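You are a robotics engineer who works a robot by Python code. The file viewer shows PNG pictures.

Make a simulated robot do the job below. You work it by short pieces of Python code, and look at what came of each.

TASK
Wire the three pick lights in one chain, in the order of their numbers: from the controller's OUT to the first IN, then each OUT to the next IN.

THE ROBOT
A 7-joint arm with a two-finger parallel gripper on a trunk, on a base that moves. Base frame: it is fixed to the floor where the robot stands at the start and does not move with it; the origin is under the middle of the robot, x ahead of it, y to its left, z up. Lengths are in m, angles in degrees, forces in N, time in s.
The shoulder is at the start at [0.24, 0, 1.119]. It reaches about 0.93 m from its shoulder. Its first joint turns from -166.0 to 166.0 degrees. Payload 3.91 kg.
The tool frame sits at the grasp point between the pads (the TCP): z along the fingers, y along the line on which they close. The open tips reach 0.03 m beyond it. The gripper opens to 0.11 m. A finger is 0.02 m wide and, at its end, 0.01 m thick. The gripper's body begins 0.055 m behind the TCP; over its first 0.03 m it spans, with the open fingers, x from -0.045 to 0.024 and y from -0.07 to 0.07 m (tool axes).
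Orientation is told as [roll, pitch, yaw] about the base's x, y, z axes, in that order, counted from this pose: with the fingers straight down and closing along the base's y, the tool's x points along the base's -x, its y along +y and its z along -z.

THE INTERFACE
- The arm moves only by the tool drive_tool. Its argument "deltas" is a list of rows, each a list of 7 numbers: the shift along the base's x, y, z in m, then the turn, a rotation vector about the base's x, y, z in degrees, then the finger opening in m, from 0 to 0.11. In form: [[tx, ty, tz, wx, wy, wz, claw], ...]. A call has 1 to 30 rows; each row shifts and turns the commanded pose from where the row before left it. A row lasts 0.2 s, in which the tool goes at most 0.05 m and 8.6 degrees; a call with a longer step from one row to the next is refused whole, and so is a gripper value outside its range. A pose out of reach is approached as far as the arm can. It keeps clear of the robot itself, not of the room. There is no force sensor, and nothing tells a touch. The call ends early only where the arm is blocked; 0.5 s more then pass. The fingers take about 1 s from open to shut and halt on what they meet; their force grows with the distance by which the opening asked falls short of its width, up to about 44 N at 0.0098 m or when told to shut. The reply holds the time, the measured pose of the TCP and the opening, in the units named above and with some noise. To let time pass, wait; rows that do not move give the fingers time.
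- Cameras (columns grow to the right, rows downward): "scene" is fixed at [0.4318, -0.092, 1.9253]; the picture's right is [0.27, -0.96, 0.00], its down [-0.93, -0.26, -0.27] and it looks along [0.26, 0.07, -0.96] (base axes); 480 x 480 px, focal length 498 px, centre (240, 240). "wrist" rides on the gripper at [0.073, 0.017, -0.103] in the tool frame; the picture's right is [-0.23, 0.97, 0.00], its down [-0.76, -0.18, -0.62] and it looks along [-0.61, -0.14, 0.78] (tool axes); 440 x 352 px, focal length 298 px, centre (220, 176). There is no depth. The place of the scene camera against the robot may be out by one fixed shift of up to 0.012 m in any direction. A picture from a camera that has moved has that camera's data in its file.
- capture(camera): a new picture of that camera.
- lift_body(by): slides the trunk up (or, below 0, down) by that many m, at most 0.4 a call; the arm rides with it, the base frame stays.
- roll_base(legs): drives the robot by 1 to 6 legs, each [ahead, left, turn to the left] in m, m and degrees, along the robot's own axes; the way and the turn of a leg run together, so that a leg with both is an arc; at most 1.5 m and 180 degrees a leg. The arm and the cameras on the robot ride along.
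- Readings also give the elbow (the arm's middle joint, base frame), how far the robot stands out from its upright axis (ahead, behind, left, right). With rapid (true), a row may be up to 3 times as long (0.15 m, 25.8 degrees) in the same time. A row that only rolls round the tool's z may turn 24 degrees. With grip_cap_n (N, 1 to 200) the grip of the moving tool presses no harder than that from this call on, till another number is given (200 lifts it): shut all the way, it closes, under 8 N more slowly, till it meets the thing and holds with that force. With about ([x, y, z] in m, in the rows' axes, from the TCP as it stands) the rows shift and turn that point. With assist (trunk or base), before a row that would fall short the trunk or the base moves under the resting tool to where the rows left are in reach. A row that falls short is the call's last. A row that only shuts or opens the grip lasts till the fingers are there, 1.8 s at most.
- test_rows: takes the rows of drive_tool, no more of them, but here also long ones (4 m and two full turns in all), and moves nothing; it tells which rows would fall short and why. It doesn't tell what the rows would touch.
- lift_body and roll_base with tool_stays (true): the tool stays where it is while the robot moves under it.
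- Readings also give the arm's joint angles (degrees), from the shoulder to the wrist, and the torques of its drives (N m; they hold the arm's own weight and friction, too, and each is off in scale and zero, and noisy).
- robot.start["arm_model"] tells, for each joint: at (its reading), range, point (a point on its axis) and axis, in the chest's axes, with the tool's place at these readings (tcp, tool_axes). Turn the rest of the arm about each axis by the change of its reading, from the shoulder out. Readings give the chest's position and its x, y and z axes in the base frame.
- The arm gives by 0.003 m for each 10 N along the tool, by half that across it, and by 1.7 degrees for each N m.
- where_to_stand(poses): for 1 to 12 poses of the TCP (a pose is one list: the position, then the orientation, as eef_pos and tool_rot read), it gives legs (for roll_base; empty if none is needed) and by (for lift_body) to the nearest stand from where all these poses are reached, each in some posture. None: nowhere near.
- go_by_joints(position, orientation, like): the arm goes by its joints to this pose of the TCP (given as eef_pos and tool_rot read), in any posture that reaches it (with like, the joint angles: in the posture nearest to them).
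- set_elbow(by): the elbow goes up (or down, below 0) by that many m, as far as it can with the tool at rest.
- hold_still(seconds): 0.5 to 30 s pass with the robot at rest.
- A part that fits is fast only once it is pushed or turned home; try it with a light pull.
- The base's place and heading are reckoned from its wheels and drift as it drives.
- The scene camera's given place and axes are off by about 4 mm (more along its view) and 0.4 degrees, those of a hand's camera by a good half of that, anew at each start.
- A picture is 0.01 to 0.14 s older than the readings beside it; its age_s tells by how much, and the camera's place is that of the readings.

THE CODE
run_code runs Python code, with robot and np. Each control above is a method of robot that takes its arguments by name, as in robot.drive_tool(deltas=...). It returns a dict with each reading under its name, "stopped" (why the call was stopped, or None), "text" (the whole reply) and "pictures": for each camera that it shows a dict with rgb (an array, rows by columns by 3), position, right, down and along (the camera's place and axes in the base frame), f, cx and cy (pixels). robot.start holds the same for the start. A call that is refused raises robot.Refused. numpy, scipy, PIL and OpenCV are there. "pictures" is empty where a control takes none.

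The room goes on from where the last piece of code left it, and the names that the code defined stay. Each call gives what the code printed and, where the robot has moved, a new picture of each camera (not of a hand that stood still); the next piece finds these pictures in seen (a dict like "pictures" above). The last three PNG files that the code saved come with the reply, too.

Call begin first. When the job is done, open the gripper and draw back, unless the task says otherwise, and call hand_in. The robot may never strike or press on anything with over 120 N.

Request:
begin()

```text
The code runs in /workdir/runs/start0.
time_s: 0.0
eef_pos: [0.4629, 0.3517, 1.1233]
tool_rot: [-0.1, 0.0, 0.0]
gripper_width: 0.1098
joint angles: [-112.7, 97.3, 62.7, 110.9, -107.8, -112.4, -3.6]
joint torques: [0.24, 15.33, -8.85, -1.63, 0.0, -0.09, 0.03]
elbow: [0.1319, 0.3381, 1.1815]
trunk travel left (down, up): [-0.634, 0.048]
robot x, y, heading: [0.001, 0.0005, -0.0]
stands out: [0.507, 0.34, 0.423, 0.34]
chest position: [0.1393, 0.0006, 1.119]
chest axes: [[1.0, 0.0, 0.0], [0.0, 1.0, 0.0], [0.0, 0.0, 1.0]]
at 0 s; pictures: scene, wrist
```

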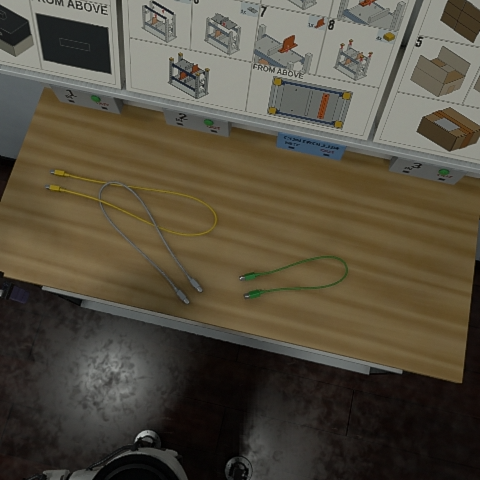

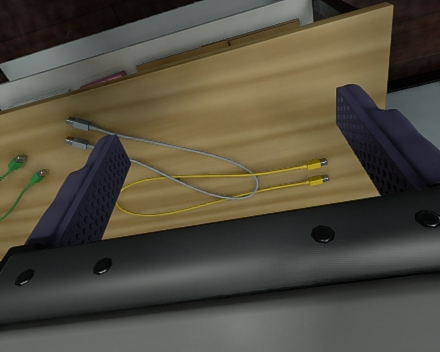

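```python
from PIL import Image
import json
s=robot.start
for k,v in s.items():
    if k not in('pictures',): print(k, v)
for c,p in s['pictures'].items():
    print(c,{k:v for k,v in p.items() if k!='rgb'})
im=Image.fromarray(s['pictures']['scene']['rgb'])
im.resize((1440,1440),Image.LANCZOS).save('a.png')
im.crop((30,70,480,200)).resize((1800,520),Image.LANCZOS).save('b.png')
Image.fromarray(s['pictures']['wrist']['rgb']).resize((1320,1056),Image.LANCZOS).save('c.png')
```

```text
stopped None
text time_s: 0.0
eef_pos: [0.4629, 0.3517, 1.1233]
tool_rot: [-0.1, 0.0, 0.0]
gripper_width: 0.1098
joint angles: [-112.7, 97.3, 62.7, 110.9, -107.8, -112.4, -3.6]
joint torques: [0.24, 15.33, -8.85, -1.63, 0.0, -0.09, 0.03]
elbow: [0.1319, 0.3381, 1.1815]
trunk travel left (down, up): [-0.634, 0.048]
robot x, y, heading: [0.001, 0.0005, -0.0]
stands out: [0.507, 0.34, 0.423, 0.34]
chest position: [0.1393, 0.0006, 1.119]
chest axes: [[1.0, 0.0, 0.0], [0.0, 1.0, 0.0], [0.0, 0.0, 1.0]]
time_s 0.0
eef_pos [0.4629, 0.3517, 1.1233]
tool_rot [-0.1, 0.0, 0.0]
gripper_width 0.1098
joint angles [-112.7, 97.3, 62.7, 110.9, -107.8, -112.4, -3.6]
joint torques [0.24, 15.33, -8.85, -1.63, 0.0, -0.09, 0.03]
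elbow [0.1319, 0.3381, 1.1815]
trunk travel left (down, up) [-0.634, 0.048]
robot x, y, heading [0.001, 0.0005, -0.0]
stands out [0.507, 0.34, 0.423, 0.34]
chest position [0.1393, 0.0006, 1.119]
chest axes [[1.0, 0.0, 0.0], [0.0, 1.0, 0.0], [0.0, 0.0, 1.0]]
arm_model {'at': [-112.68, 97.33, 62.65, 110.93, -107.83, -112.35, -3.64], 'range': [[-164.0, 164.0], [-66.0, 124.0], [-147.0, 147.0], [2.0, 147.0], [-164.0, 164.0], [-115.0, 115.0], [-172.0, 172.0]], 'point': [[0.1, 0.0, 0.1], [0.1, 0.0, 0.0], [0.0587, 0.0988, 0.0138], [-0.008, 0.3396, 0.062], [0.0964, 0.3668, 0.1157], [0.3224, 0.3527, 0.2087], [0.3224, 0.3526, 0.1387]], 'axis': [[0.0, 0.0, -1.0], [0.9227, 0.3856, 0.0], [-0.3824, 0.9151, 0.1276], [0.3802, 0.2817, -0.881], [0.9232, -0.0575, 0.38], [-0.0628, -0.998, 0.0013], [-0.0004, -0.0013, -1.0]], 'slides': [False, False, False, False, False, False, False], 'tcp': [0.3223, 0.3524, 0.0037], 'tool_axes': [[-1.0, -0.0007, 0.0004], [-0.0007, 1.0, -0.0013], [-0.0004, -0.0013, -1.0]]}
scene {'position': array([ 0.4318, -0.092 ,  1.9253]), 'right': array([ 0.2671, -0.9637,  0.    ]), 'down': array([-0.9286, -0.2573, -0.2673]), 'along': array([ 0.2576,  0.0714, -0.9636]), 'f': 498.0, 'cx': 240.0, 'cy': 240.0, 'age_s': 0.035}
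wrist {'position': array([0.3906, 0.3697, 1.225 ]), 'right': array([ 2.271e-01,  9.739e-01, -2.000e-04]), 'down': array([ 0.7628, -0.1778,  0.6217]), 'along': array([ 0.6055, -0.1414, -0.7832]), 'f': 298.3, 'cx': 220.0, 'cy': 176.0, 'age_s': 0.033}
at 0 s; pictures: a.png, b.png, c.png
```

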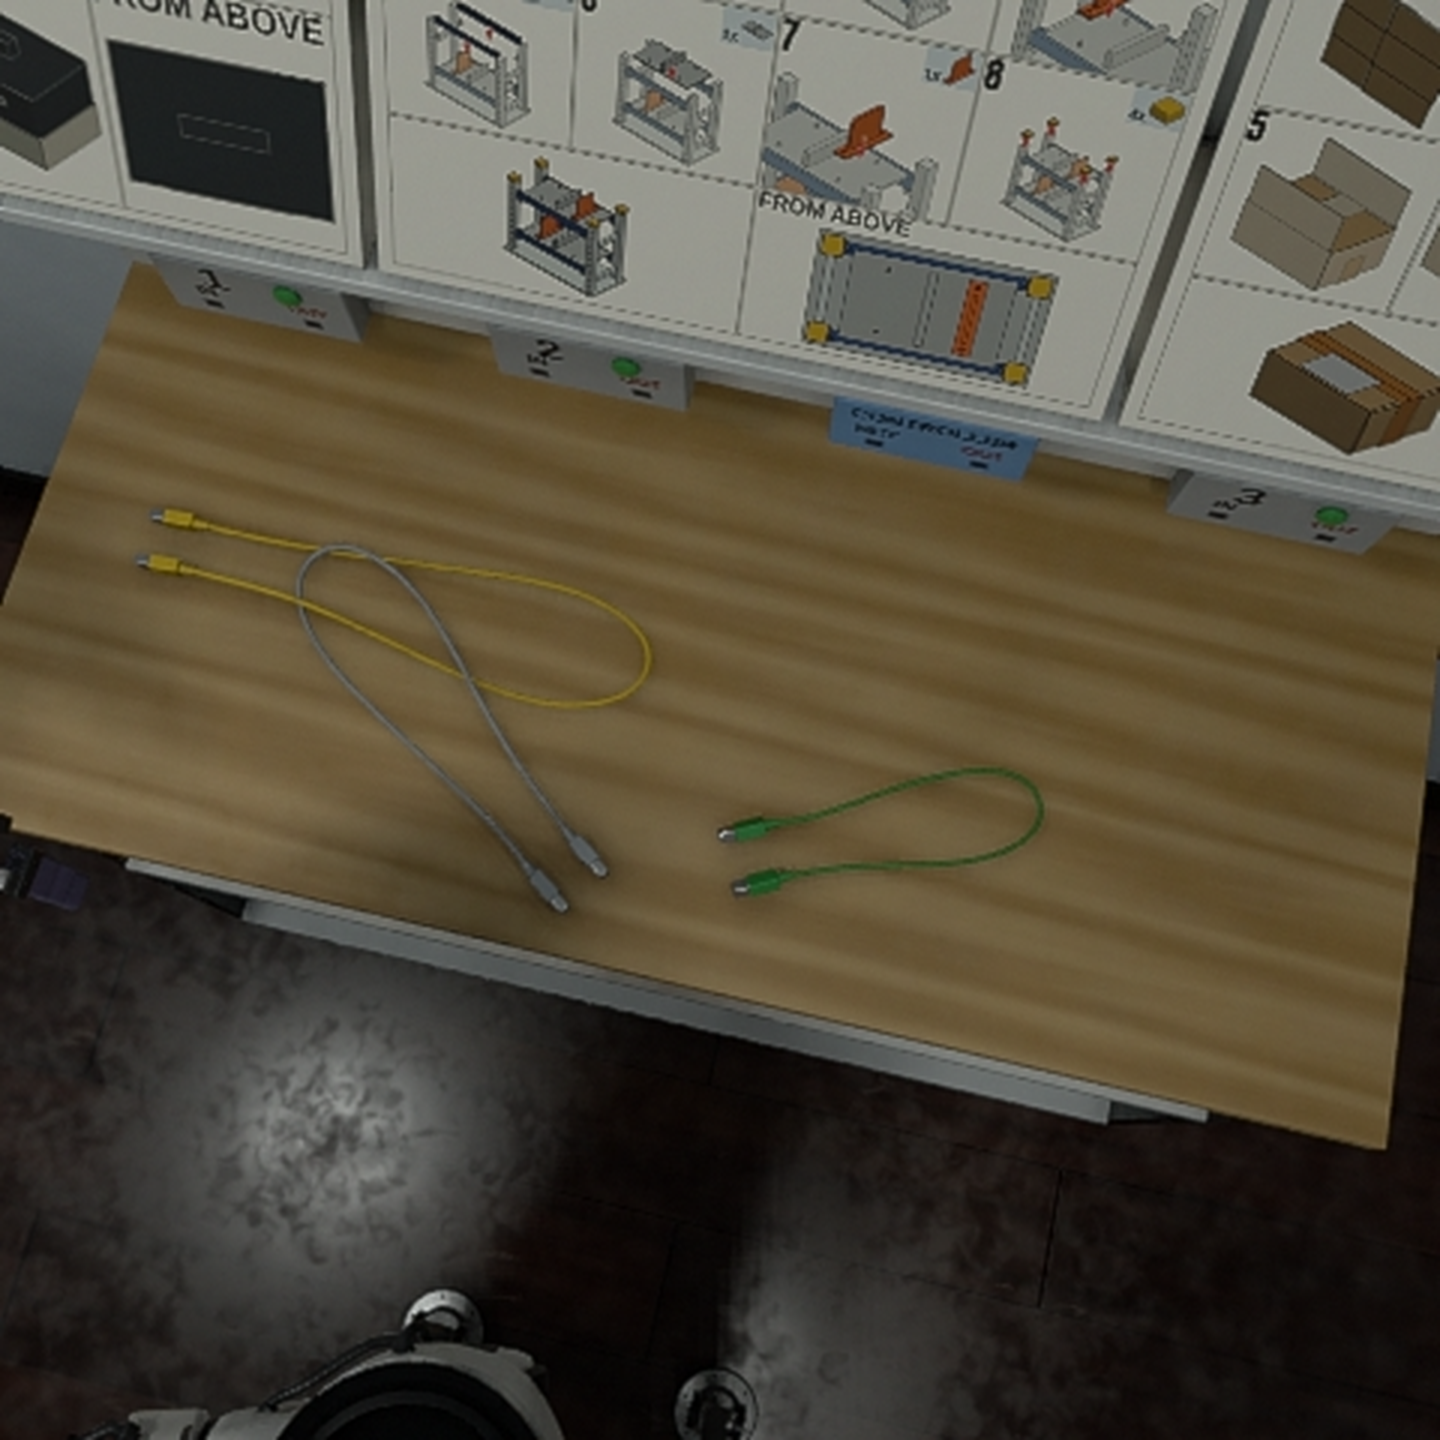

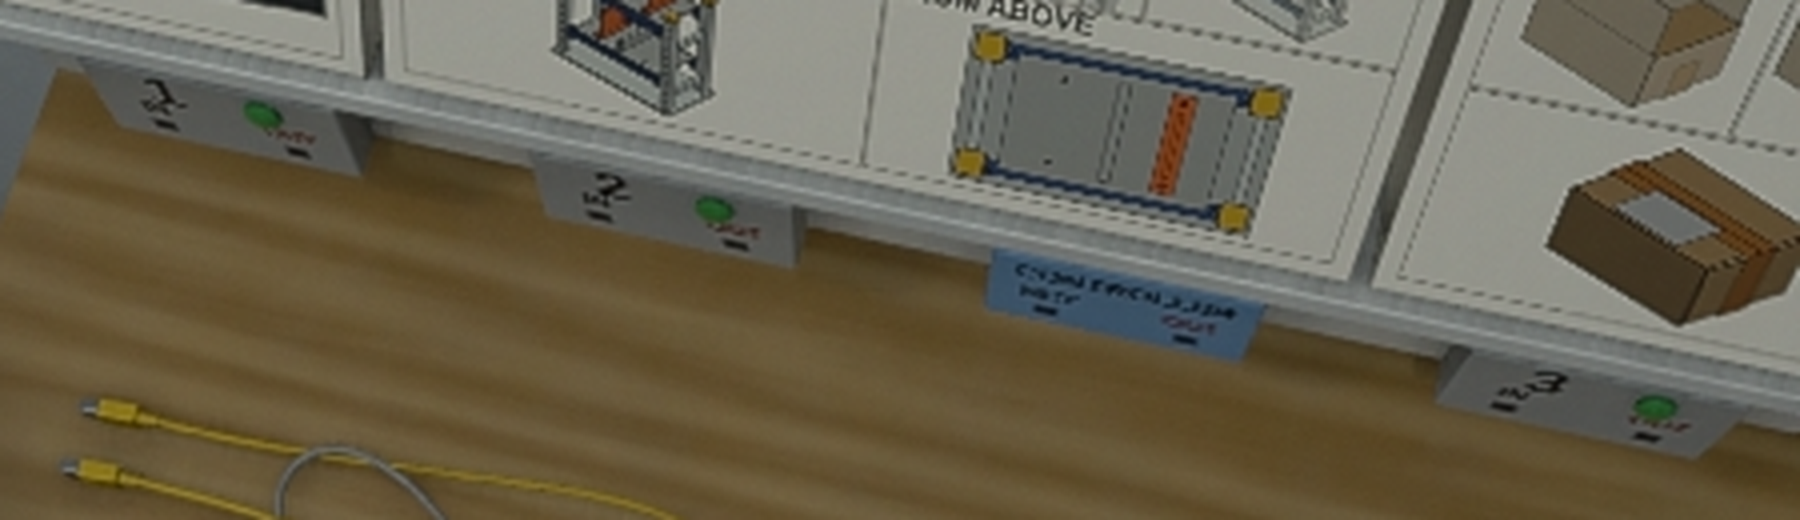

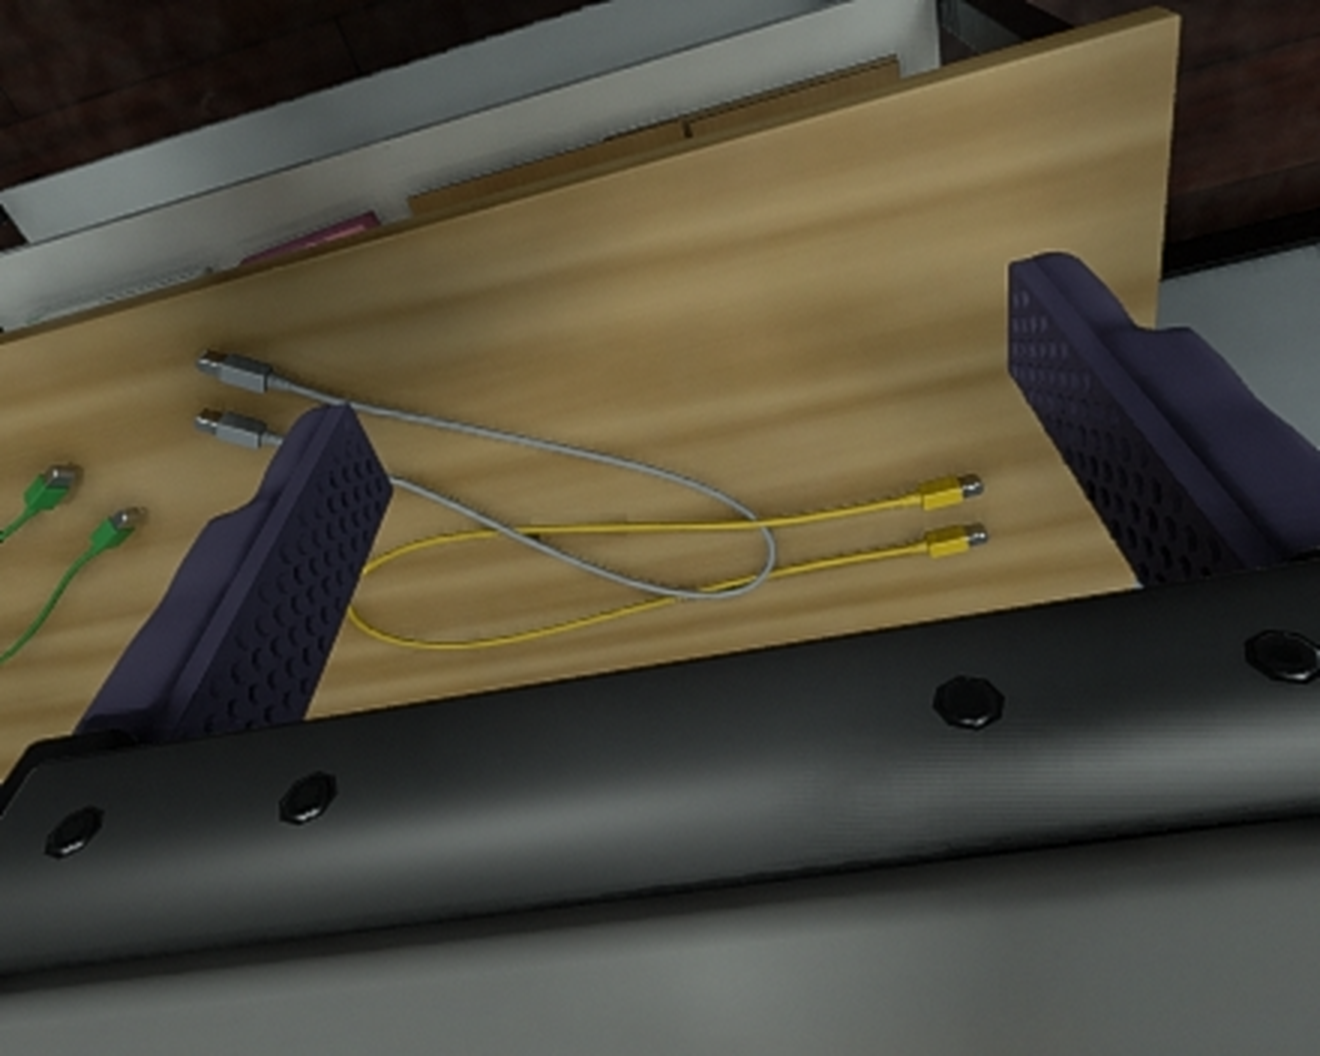

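```python
from scipy.spatial.transform import Rotation as Rot
import cv2
def ray(p,u,v):
    d=np.array(p['along'])+np.array(p['right'])*(u-p['cx'])/p['f']+np.array(p['down'])*(v-p['cy'])/p['f']
    return np.array(p['position']),d/np.linalg.norm(d)
def tri(*obs):
    A=np.zeros((3,3));b=np.zeros(3);rs=[]
    for p,u,v in obs:
        o,d=ray(p,u,v);M=np.eye(3)-np.outer(d,d);A+=M;b+=M@o;rs.append((o,M))
    x=np.linalg.solve(A,b)
    return x,[round(float(np.linalg.norm(M@(x-o))),4) for o,M in rs]
def onz(p,u,v,z):
    o,d=ray(p,u,v);return o+d*(z-o[2])/d[2]
def proj(p,X):
    d=np.array(X)-p['position'];z=d@p['along']
    return np.array([p['cx']+p['f']*(d@p['right'])/z,p['cy']+p['f']*(d@p['down'])/z])
np.set_printoptions(precision=4,suppress=True,linewidth=160)
S0=s['pictures']['scene'];W0=s['pictures']['wrist']
pairs={'y1':((178,519),(948,541)),'y2':((164,565),(941,493)),'g1':((545,886),(243,372)),'g2':((584,851),(238,430)),'gr1':((764,881),(48,492)),'gr2':((748,829),(108,535))}
for k,(a,b) in pairs.items():
    print(k,tri((S0,a[0]/3,a[1]/3),(W0,b[0]/3,b[1]/3)))
```

```text
y1 (array([0.782 , 0.4665, 0.7864]), [0.0009, 0.0009])
y2 (array([0.7409, 0.4627, 0.788 ]), [0.0003, 0.0003])
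g1 (array([0.5739, 0.0876, 0.7793]), [0.0, 0.0])
g2 (array([0.6076, 0.0663, 0.7805]), [0.0003, 0.0003])
gr1 (array([ 0.6233, -0.0743,  0.7767]), [0.0001, 0.0001])
gr2 (array([ 0.658 , -0.0519,  0.7837]), [0.0001, 0.0001])
at 0 s; pictures: none, as the robot has not moved
```

```python
for nm,(u,v) in {'FR':(1388,1148),'FL':(10,826),'BL':(135,265),'L':(3,600),'R':(1438,660)}.items(): print(nm,onz(S0,u/3,v/3,0.775))
socks={'1in':(215,303),'1out':(314,325),'2in':(540,372),'2out':(641,394),'net':(875,442),'cout':(979,465),'3in':(1218,515),'3out':(1326,538)}
for k,(u,v) in socks.items():
    print(k,[onz(S0,u/3,v/3,z) for z in (0.85,0.95,1.05)])
print(tri((S0,10/3,826/3),(W0,1180/3,14/3)))
```

```text
FR [ 0.5546 -0.5711  0.775 ]
FL [0.5076 0.5064 0.775 ]
BL [1.0001 0.5953 0.775 ]
L [0.6809 0.5851 0.775 ]
R [ 0.9428 -0.5524  0.775 ]
1in [array([0.9477, 0.4752, 0.85  ]), array([0.8997, 0.4225, 0.95  ]), array([0.8517, 0.3697, 1.05  ])]
1out [array([0.9503, 0.3913, 0.85  ]), array([0.902 , 0.3463, 0.95  ]), array([0.8538, 0.3014, 1.05  ])]
2in [array([0.9588, 0.2032, 0.85  ]), array([0.9098, 0.1757, 0.95  ]), array([0.8608, 0.1483, 1.05  ])]
2out [array([0.9617, 0.12  , 0.85  ]), array([0.9124, 0.1003, 0.95  ]), array([0.8631, 0.0806, 1.05  ])]
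net [array([ 0.9708, -0.0693,  0.85  ]), array([ 0.9207, -0.0714,  0.95  ]), array([ 0.8706, -0.0735,  1.05  ])]
cout [array([ 0.9734, -0.1526,  0.85  ]), array([ 0.9231, -0.147 ,  0.95  ]), array([ 0.8727, -0.1413,  1.05  ])]
3in [array([ 0.9817, -0.3409,  0.85  ]), array([ 0.9306, -0.3177,  0.95  ]), array([ 0.8795, -0.2946,  1.05  ])]
3out [array([ 0.9851, -0.4248,  0.85  ]), array([ 0.9336, -0.3939,  0.95  ]), array([ 0.8822, -0.3629,  1.05  ])]
(array([0.5226, 0.5896, 0.6788]), [0.0304, 0.0304])
at 0 s; pictures: none, as the robot has not moved
```

```python
R0=np.diag([-1.,1,-1])
def RM(rpy): return Rot.from_euler('xyz',rpy,degrees=True).as_matrix()@R0
def RPY(R): return Rot.from_matrix(R@R0).as_euler('xyz',degrees=True)
st={'last':robot.start,'grip':0.11}
def cur():
    r=st['last'];return np.array(r['eef_pos']),RM(r['tool_rot'])
def show(r):
    print('t',r['time_s'],'pos',r['eef_pos'],'rot',r['tool_rot'],'w',r['gripper_width'],'stop',r['stopped']);print('   q',r['joint angles'],'tau',r['joint torques'],'elbow',r['elbow'],'chest',r['chest position'])
def mkrows(p0,Ra,p1,Rb,g,step=0.03,astep=6.0):
    dp=np.array(p1)-p0;rv=Rot.from_matrix(Rb@Ra.T).as_rotvec(degrees=True)
    n=int(max(1,np.ceil(np.linalg.norm(dp)/step),np.ceil(np.linalg.norm(rv)/astep)))
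    return [list(map(float,np.r_[dp/n,rv/n,g])) for i in range(n)]
def drive(rows,quiet=False,**kw):
    for i in range(0,len(rows),30):
        r=robot.drive_tool(deltas=rows[i:i+30],**kw);st['last']=r
        if r['stopped']: break
    if not quiet or r['stopped']: show(r)
    return r
def go(p,R=None,g=None,step=0.03,astep=6.0,quiet=False,**kw):
    p0,Ra=cur()
    if R is None:R=Ra
    R=np.array(R,float)
    if R.shape==(3,):R=RM(R)
    if g is not None: st['grip']=g
    return drive(mkrows(p0,Ra,p,R,st['grip'],step,astep),quiet,**kw)
def test(*poses):
    p0,Ra=cur();rows=[]
    for p,R in poses:
        R=np.array(R,float)
        if R.shape==(3,):R=RM(R)
        rows+=mkrows(p0,Ra,p,R,st['grip'],1.0,60);p0,Ra=np.array(p),R
    r=robot.test_rows(deltas=rows);print(r['text']);return r
def cap(c='wrist'):
    r=robot.capture(camera=c);return r['pictures'][c]
def save(p,name,k=3,box=None,flip=False):
    im=Image.fromarray(p['rgb'] if isinstance(p,dict) else p)
    if box: im=im.crop(box)
    im=im.resize((im.width*k,im.height*k),Image.BICUBIC)
    if flip: im=im.rotate(180)
    im.save(name)
test(([0.60,0.35,1.02],[0,-40,0]))
```

```text
every row is in reach
at 0 s; pictures: scene, wrist
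```

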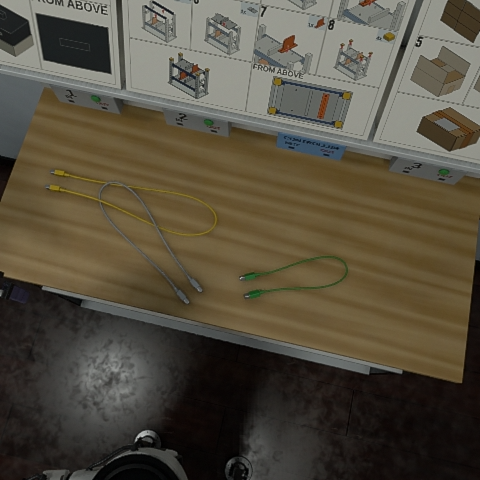

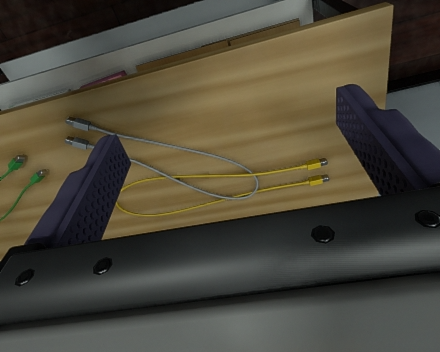

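```python
r=go([0.62,0.35,1.02],[0,-45,0])
W1=cap();save(W1,'a.png',3,flip=True)
```

```text
t 2.1 pos [0.6201, 0.3486, 1.0202] rot [0.3, -44.8, -0.3] w 0.1098 stop None
   q [-112.3, 74.9, 73.4, 119.5, -81.4, -66.9, -3.7] tau [-0.04, 13.74, -9.45, 1.65, 0.14, 0.83, 0.11] elbow [0.1383, 0.3354, 1.0376] chest [0.1403, 0.0002, 1.1206]
at 2 s; pictures: scene, wrist, a.png
```

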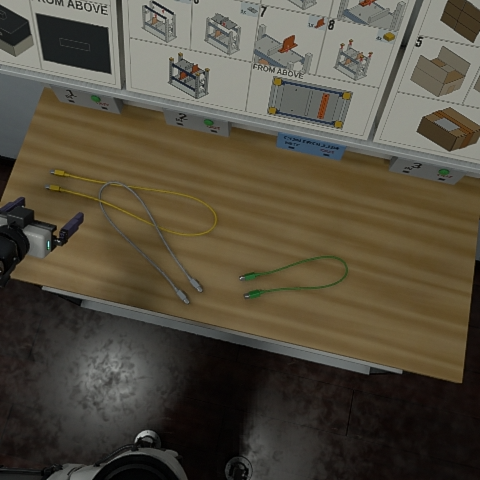

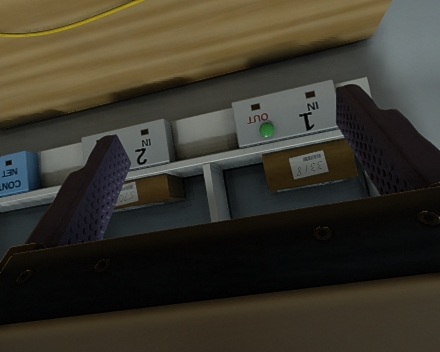

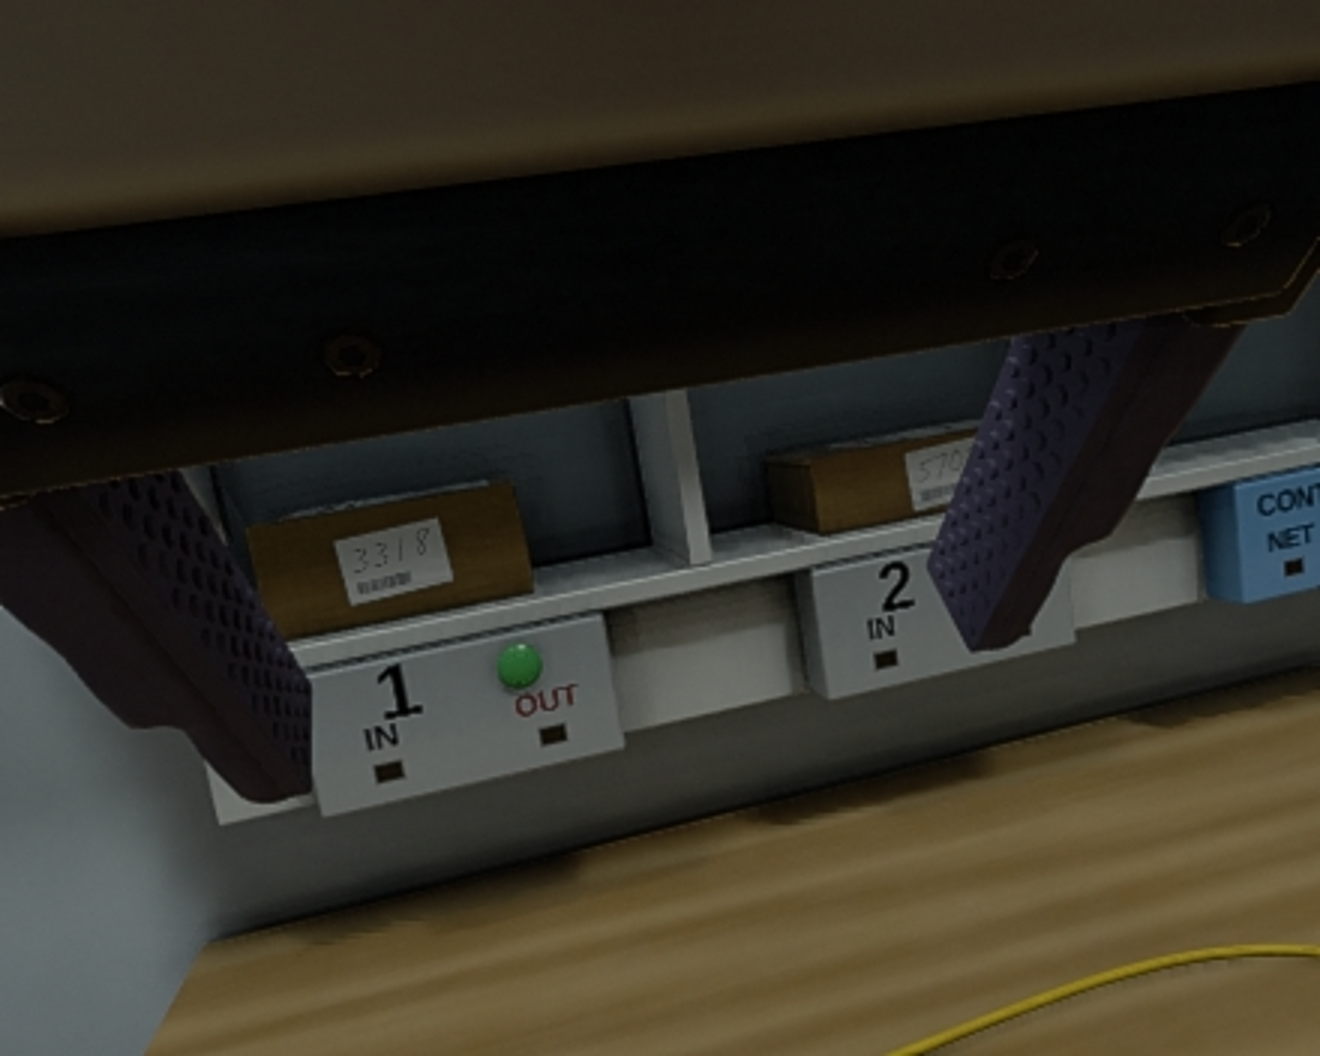

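```python
def fl(u,v,k=3): return (440-u/k,352-v/k)
for k,uv in {'1in':(389,771),'1out':(553,735),'2in':(886,659),'net':(1294,567)}.items():
    print(k,tri((S0,socks[k][0]/3,socks[k][1]/3),(W1,*fl(*uv))))
print('btn',tri((S0,287/3,296/3),(W1,*fl(519,666))))
print('corner',tri((S0,360/3,341/3),(W1,*fl(624,748))))
print('tabBL',tri((S0,135/3,265/3),(W1,*fl(210,942))))
r=go([0.60,0.2,1.08],[0,-70,0])
W2=cap();save(W2,'a.png',3,flip=True)
```

```text
1in (array([0.9264, 0.4517, 0.8942]), [0.0003, 0.0003])
1out (array([0.9294, 0.372 , 0.8933]), [0.0001, 0.0001])
2in (array([0.9382, 0.1918, 0.8924]), [0.0003, 0.0003])
net (array([ 0.9503, -0.0701,  0.8911]), [0.0, 0.0])
btn (array([0.9285, 0.3822, 0.9314]), [0.0002, 0.0002])
corner (array([0.933 , 0.3388, 0.8779]), [0.0005, 0.0005])
tabBL (array([0.9862, 0.5752, 0.8026]), [0.0031, 0.0031])
t 3.7 pos [0.5984, 0.2117, 1.0787] rot [-1.2, -68.3, 0.9] w 0.1098 stop None
   q [-117.4, 58.9, 70.9, 146.6, -62.5, -61.2, -21.1] tau [0.05, 10.44, -7.33, 1.7, 0.22, 0.97, 0.12] elbow [0.1251, 0.2948, 0.945] chest [0.1405, 0.0004, 1.1209]
at 4 s; pictures: scene, wrist, a.png
```

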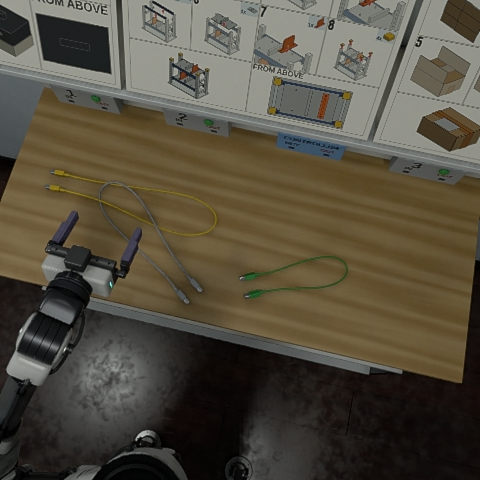

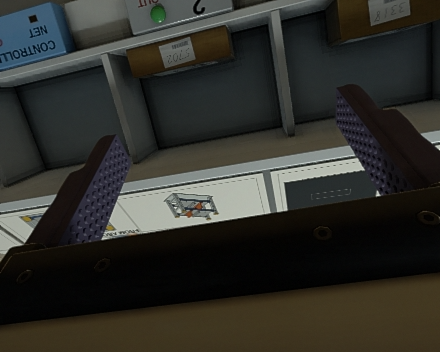

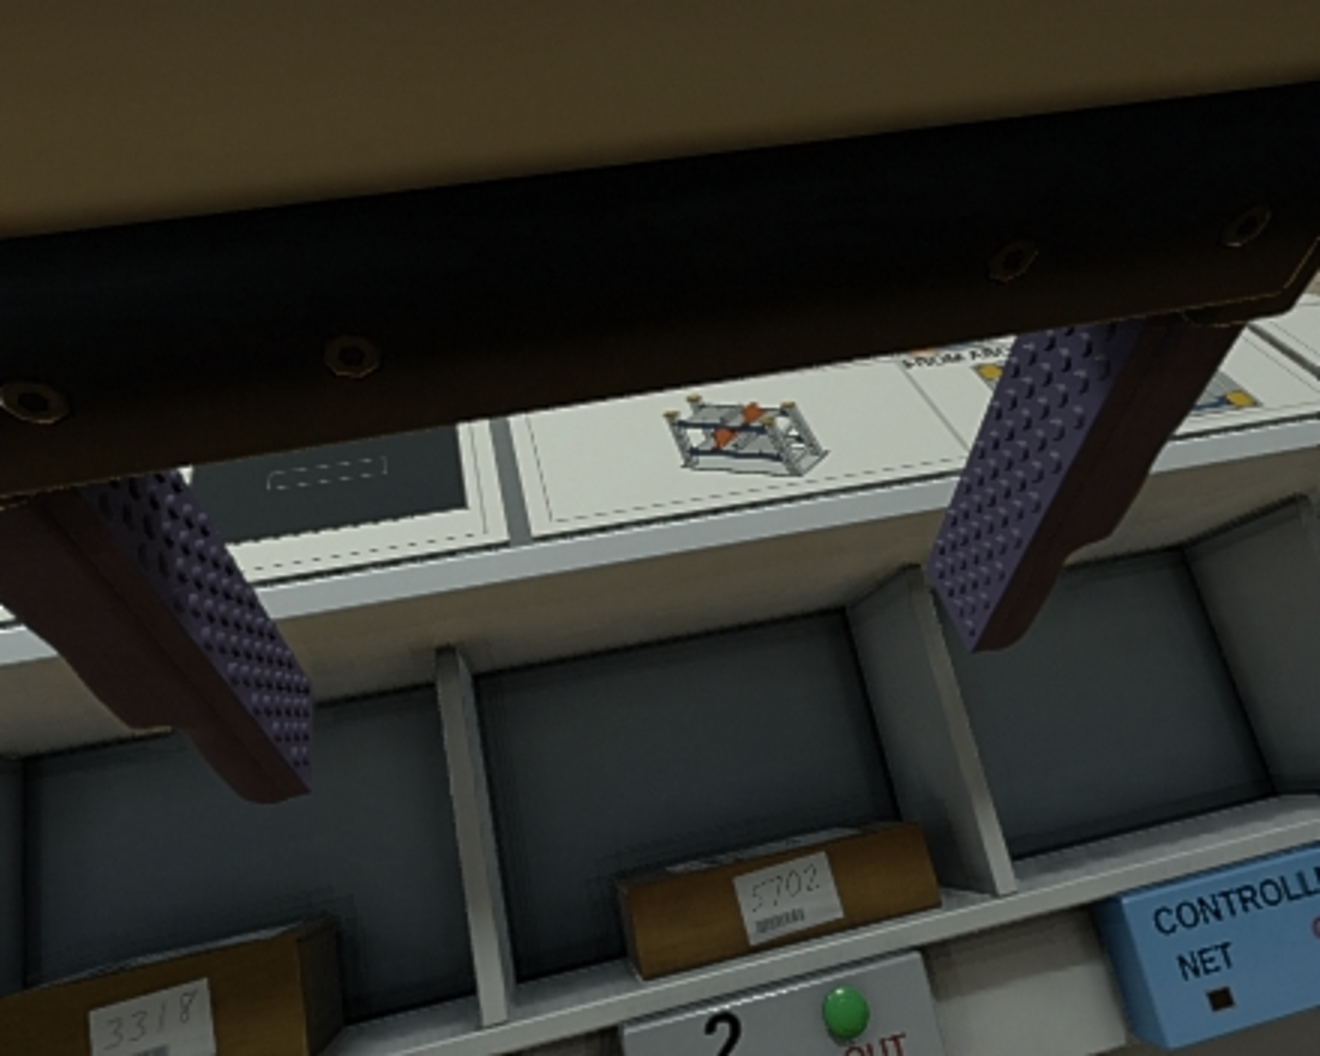

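```python
print('gap',tri((S0,371/3,270/3),(W2,*fl(519,542))))
print('div',tri((W1,*fl(700,562)),(W2,*fl(495,1022))))
def plen(pts,z=0.779):
    P=np.array([onz(S0,u/3,v/3,z) for u,v in pts]);return np.linalg.norm(np.diff(P,axis=0),axis=1).sum(),P[0],P[-1]
print('yellow',plen([(151,516),(200,524),(300,548),(400,563),(500,575),(580,592),(630,620),(650,660),(630,692),(570,706),(500,690),(420,657),(340,620),(260,590),(185,568),(136,561)]))
print('grey',plen([(566,910),(530,870),(470,800),(400,737),(340,677),(305,625),(300,585),(320,553),(350,547),(390,570),(430,615),(470,680),(510,755),(565,830),(605,875)]))
print('green',plen([(719,835),(770,824),(830,812),(900,787),(970,770),(1020,777),(1042,810),(1025,843),(970,861),(900,865),(830,869),(785,877),(733,888)]))
```

```text
gap (array([0.8439, 0.2332, 1.1591]), [0.0006, 0.0006])
div (array([0.9436, 0.2825, 0.9633]), [0.001, 0.001])
yellow (np.float64(0.9110040723086006), array([0.7813, 0.4935, 0.779 ]), array([0.7407, 0.4909, 0.779 ]))
grey (np.float64(0.7616101662870565), array([0.5605, 0.0666, 0.779 ]), array([0.5945, 0.0455, 0.779 ]))
green (np.float64(0.5369350599169095), array([ 0.6484, -0.0312,  0.779 ]), array([ 0.6112, -0.0527,  0.779 ]))
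at 4 s; pictures: none, as the robot has not moved
```

```python
AM=robot.start['arm_model'];Q0=np.array(AM['at']);PT=np.array(AM['point']);AX=np.array(AM['axis']);AX/=np.linalg.norm(AX,axis=1)[:,None];QR=np.array(AM['range'])
def fk(q):
    R=np.eye(3);t=np.zeros(3);pts=[];axs=[]
    for i in range(7):
        pts.append(R@PT[i]+t);axs.append(R@AX[i])
        Ri=Rot.from_rotvec(AX[i]*np.radians(q[i]-Q0[i])).as_matrix()
        t=R@(PT[i]-Ri@PT[i])+t;R=R@Ri
    return R@np.array(AM['tcp'])+t,R@np.array(AM['tool_axes']).T,np.array(pts),np.array(axs)
r=st['last'];p,R,pts,axs=fk(r['joint angles']);print(p+r['chest position'],RPY(R))
test(([0.70,0.2,1.02],[0,-50,0]),([0.84,0.15,0.93],[0,-50,0]))
r=go([0.70,0.2,1.02],[0,-50,0])
r=go([0.83,0.15,0.92],[0,-50,0])
W3=cap();save(W3,'a.png',3,flip=True)
```

```text
[0.6002 0.2133 1.0784] [ -0.9847 -68.4435   0.8425]
every row is in reach
t 5.0 pos [0.7014, 0.2025, 1.0179] rot [0.1, -50.1, 0.2] w 0.1098 stop None
   q [-94.5, 68.8, 74.1, 130.2, -58.1, -71.5, -29.6] tau [-0.55, 12.77, -8.95, 2.41, 0.36, 0.6, 0.03] elbow [0.2483, 0.3419, 1.0023] chest [0.1402, 0.0003, 1.1206]
t 6.8 pos [0.8323, 0.1468, 0.9188] rot [0.0, -49.9, -0.6] w 0.1098 stop None
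   q [-74.4, 63.6, 82.0, 111.3, -40.9, -63.2, -34.0] tau [-0.56, 13.39, -9.44, 4.03, 0.52, 0.77, 0.03] elbow [0.3631, 0.3006, 0.9637] chest [0.141, -0.0005, 1.1191]
at 7 s; pictures: scene, wrist, a.png
```

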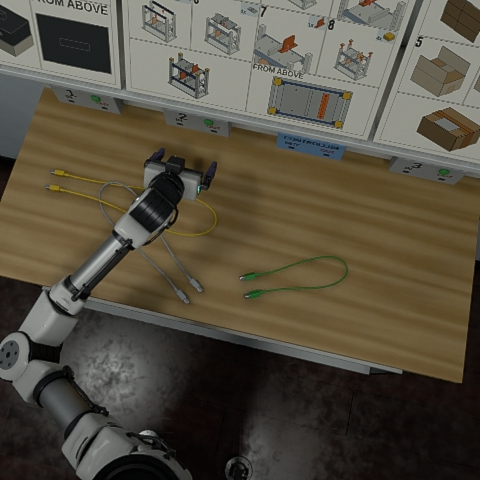

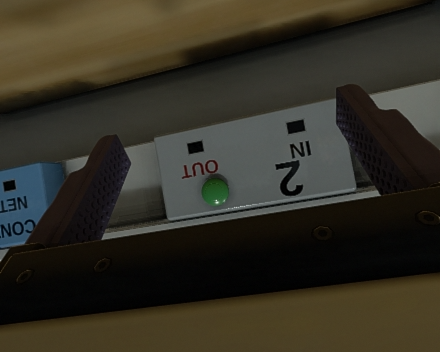

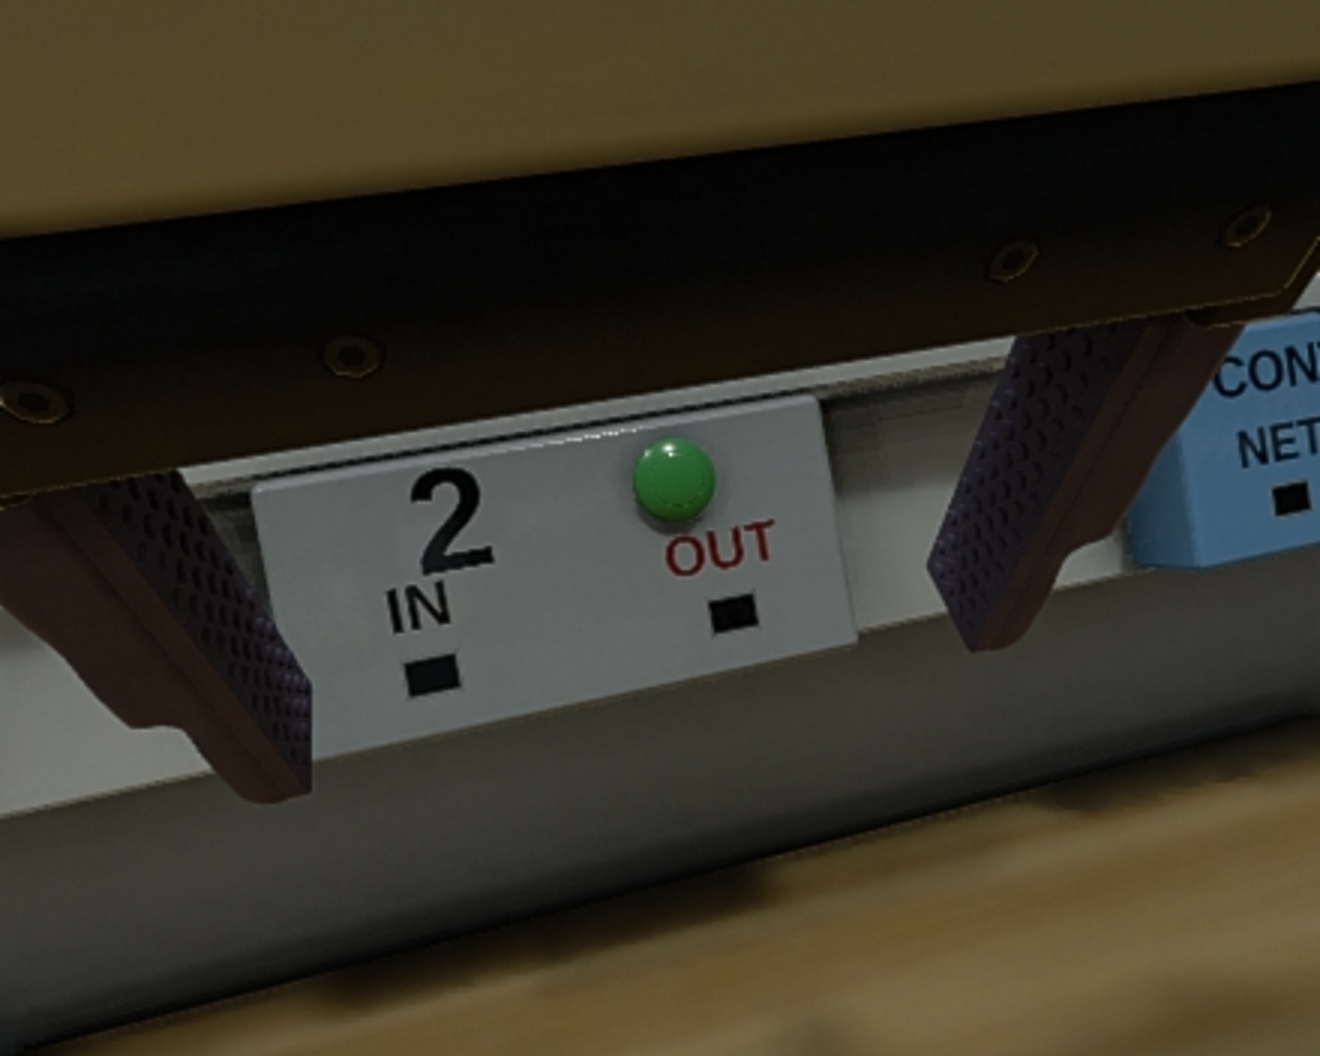

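```python
r=go([0.875,0.18,0.90],[0,-50,10])
rs=[robot.capture(camera='wrist') for i in range(8)]
print(rs[0].keys());print(rs[0]['text'])
for r in rs:
    p=r['pictures']['wrist'];print(r.get('time_s'),r.get('eef_pos'),r.get('tool_rot'),p['position'],p['along'])
av=np.mean([r['pictures']['wrist']['rgb'] for r in rs],0)
g=(np.clip(av/140,0,1)**0.6*255).astype(np.uint8)
save(g,'a.png',3,flip=True)
```

```text
t 7.5 pos [0.875, 0.1785, 0.899] rot [0.0, -50.5, 10.1] w 0.1098 stop None
   q [-68.2, 62.9, 80.3, 101.4, -32.8, -63.9, -41.7] tau [-0.73, 15.01, -9.56, 4.4, 0.56, 0.6, 0.03] elbow [0.39, 0.288, 0.9603] chest [0.1406, -0.0012, 1.1183]
dict_keys(['stopped', 'text', 'taken', 'pictures'])
taken
None None None [0.7487 0.1731 0.9091] [ 0.9989  0.0358 -0.0294]
None None None [0.7487 0.1731 0.9091] [ 0.9989  0.0358 -0.0294]
None None None [0.7487 0.1731 0.9091] [ 0.9989  0.0358 -0.0294]
None None None [0.7487 0.1731 0.9091] [ 0.9989  0.0358 -0.0294]
None None None [0.7487 0.1731 0.9091] [ 0.9989  0.0358 -0.0294]
None None None [0.7487 0.1731 0.9091] [ 0.9989  0.0358 -0.0294]
None None None [0.7487 0.1731 0.9091] [ 0.9989  0.0358 -0.0294]
None None None [0.7487 0.1731 0.9091] [ 0.9989  0.0358 -0.0294]
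at 8 s; pictures: scene, wrist, a.png
```

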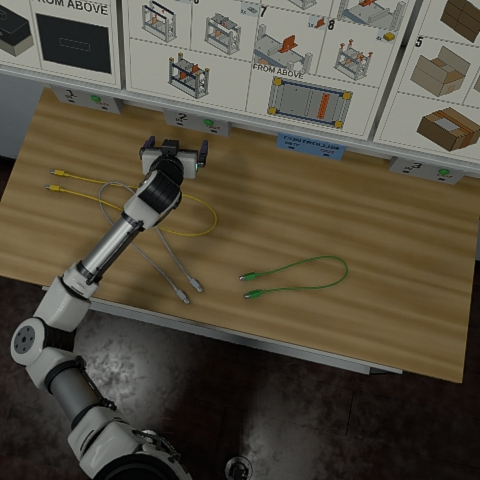

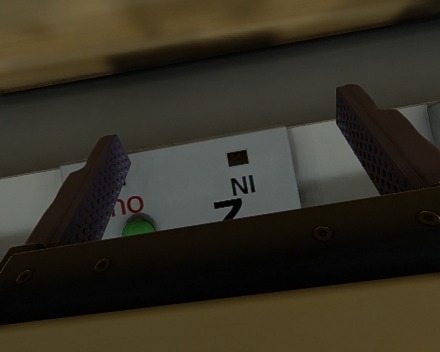

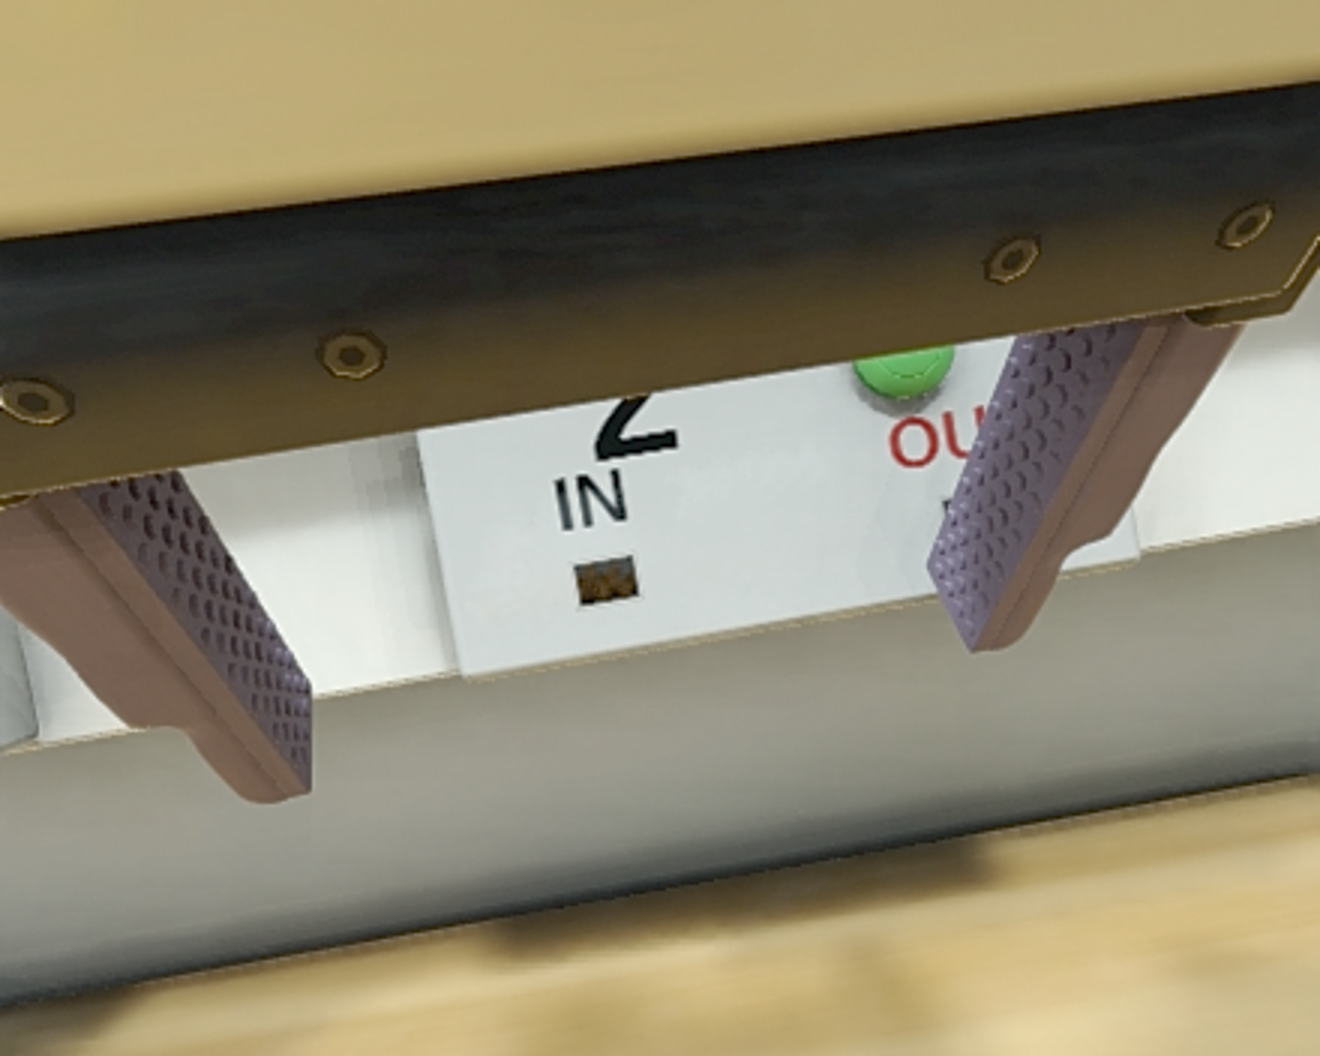

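```python
save(g,'a.png',16,box=(217,143,257,173),flip=True)
for i in range(6):
    r=robot.hold_still(seconds=0.5);p=cap()
    R=RM(r['tool_rot']);
    print(r['time_s'],r['eef_pos'],r['tool_rot'],p['position'],p['along'],R.T@(p['position']-r['eef_pos']),R.T@p['along'],R.T@p['right'])
st['last']=r
print(repr(p['position'].tolist()),p['along'].tolist())
```

```text
8.0 [0.8749, 0.1783, 0.9004] [0.0, -50.5, 10.1] [0.7477 0.174  0.9087] [ 0.9989  0.0357 -0.0287] [ 0.0737  0.0181 -0.1025] [-0.6074 -0.14    0.7819] [-0.2269  0.9739 -0.0019]
8.5 [0.8749, 0.1783, 0.9004] [0.0, -50.5, 10.1] [0.7477 0.1739 0.9087] [ 0.9989  0.0355 -0.0287] [ 0.0737  0.018  -0.1025] [-0.6073 -0.1402  0.7819] [-0.2271  0.9739 -0.0018]
9.0 [0.8749, 0.1783, 0.9004] [0.0, -50.5, 10.1] [0.7477 0.174  0.9088] [ 0.9989  0.0355 -0.0287] [ 0.0737  0.0181 -0.1026] [-0.6073 -0.1402  0.7819] [-0.2271  0.9739 -0.0018]
9.6 [0.8749, 0.1783, 0.9004] [0.0, -50.5, 10.1] [0.7477 0.174  0.9088] [ 0.9989  0.0355 -0.0287] [ 0.0737  0.0181 -0.1026] [-0.6073 -0.1402  0.7819] [-0.2271  0.9739 -0.0018]
10.1 [0.8749, 0.1783, 0.9004] [0.0, -50.5, 10.1] [0.7477 0.174  0.9088] [ 0.9989  0.0355 -0.0287] [ 0.0737  0.0181 -0.1026] [-0.6073 -0.1402  0.7819] [-0.2271  0.9739 -0.0018]
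10.6 [0.8749, 0.1783, 0.9005] [0.0, -50.5, 10.1] [0.7477 0.174  0.9088] [ 0.9989  0.0355 -0.0287] [ 0.0737  0.0181 -0.1025] [-0.6073 -0.1402  0.7819] [-0.2271  0.9739 -0.0018]
[0.7477, 0.174, 0.9088] [0.9989, 0.0355, -0.0287]
at 11 s; pictures: scene, wrist, a.png
```

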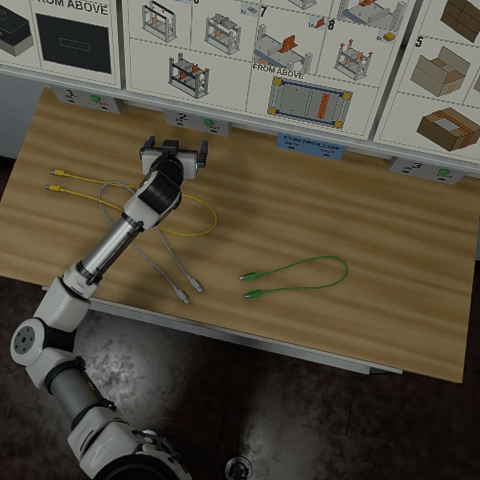

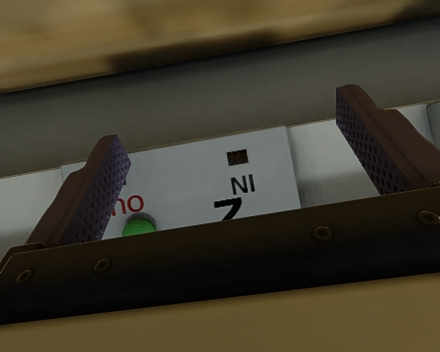

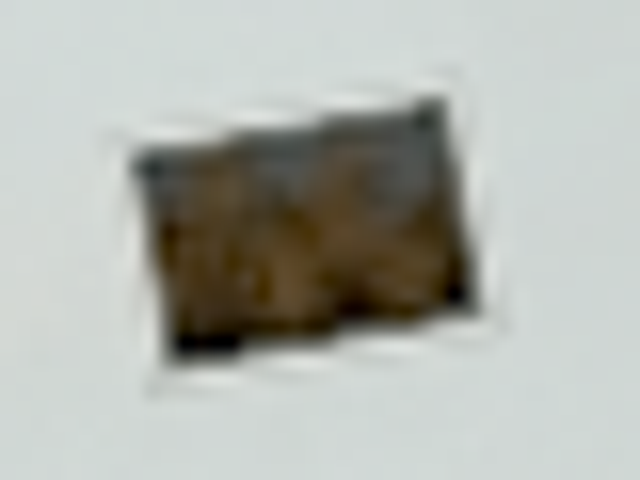

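```python
def snap(n=3,settle=True):
    if settle: st['last']=robot.hold_still(seconds=0.5)
    ps=[cap() for i in range(n)]
    p=dict(ps[-1]);p['av']=np.mean([q['rgb'] for q in ps],0);p['rgb']=p['av'].round().astype(np.uint8)
    p['eef']=np.array(st['last']['eef_pos']);p['rot']=st['last']['tool_rot'];p['q']=st['last']['joint angles'];p['w']=st['last']['gripper_width'];p['tau']=st['last']['joint torques'];p['chest']=st['last']['chest position']
    return p
def enh(p,top=200,gam=0.7):
    a=p['av'] if 'av' in p else p['rgb'].astype(float)
    return (np.clip(a/top,0,1)**gam*255).astype(np.uint8)
go([0.75,0.1,0.95],[0,-30,0])
test(([0.65,-0.05,0.88],[0,0,0]),([0.65,-0.05,0.83],[0,0,0]))
go([0.65,-0.05,0.88],[0,0,0]);go([0.65,-0.055,0.83],[0,0,0])
G1=snap();save(enh(G1),'a.png',3)
```

```text
t 12.3 pos [0.7503, 0.1032, 0.9501] rot [0.3, -29.7, -0.1] w 0.1098 stop None
   q [-71.6, 70.7, 76.8, 120.1, -58.7, -88.7, -40.7] tau [0.12, 14.38, -9.28, 2.16, 0.3, 0.39, 0.13] elbow [0.3793, 0.3153, 1.0099] chest [0.1398, -0.0001, 1.1188]
every row is in reach
t 14.1 pos [0.6493, -0.0503, 0.8811] rot [-0.2, -0.3, 0.2] w 0.1098 stop None
   q [-54.1, 77.9, 88.7, 121.6, -80.2, -97.2, -66.9] tau [-0.38, 12.9, -9.24, 1.6, -0.1, 0.01, 0.06] elbow [0.4757, 0.2651, 1.0459] chest [0.1396, 0.0002, 1.1207]
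t 15.0 pos [0.65, -0.0549, 0.8296] rot [0.1, -0.1, -0.2] w 0.1098 stop None
   q [-53.8, 75.1, 94.8, 119.8, -74.6, -93.4, -65.9] tau [-0.29, 12.87, -8.64, 2.41, 0.1, 0.04, 0.03] elbow [0.471, 0.2604, 1.0238] chest [0.1402, 0.0008, 1.1192]
at 16 s; pictures: scene, wrist, a.png
```

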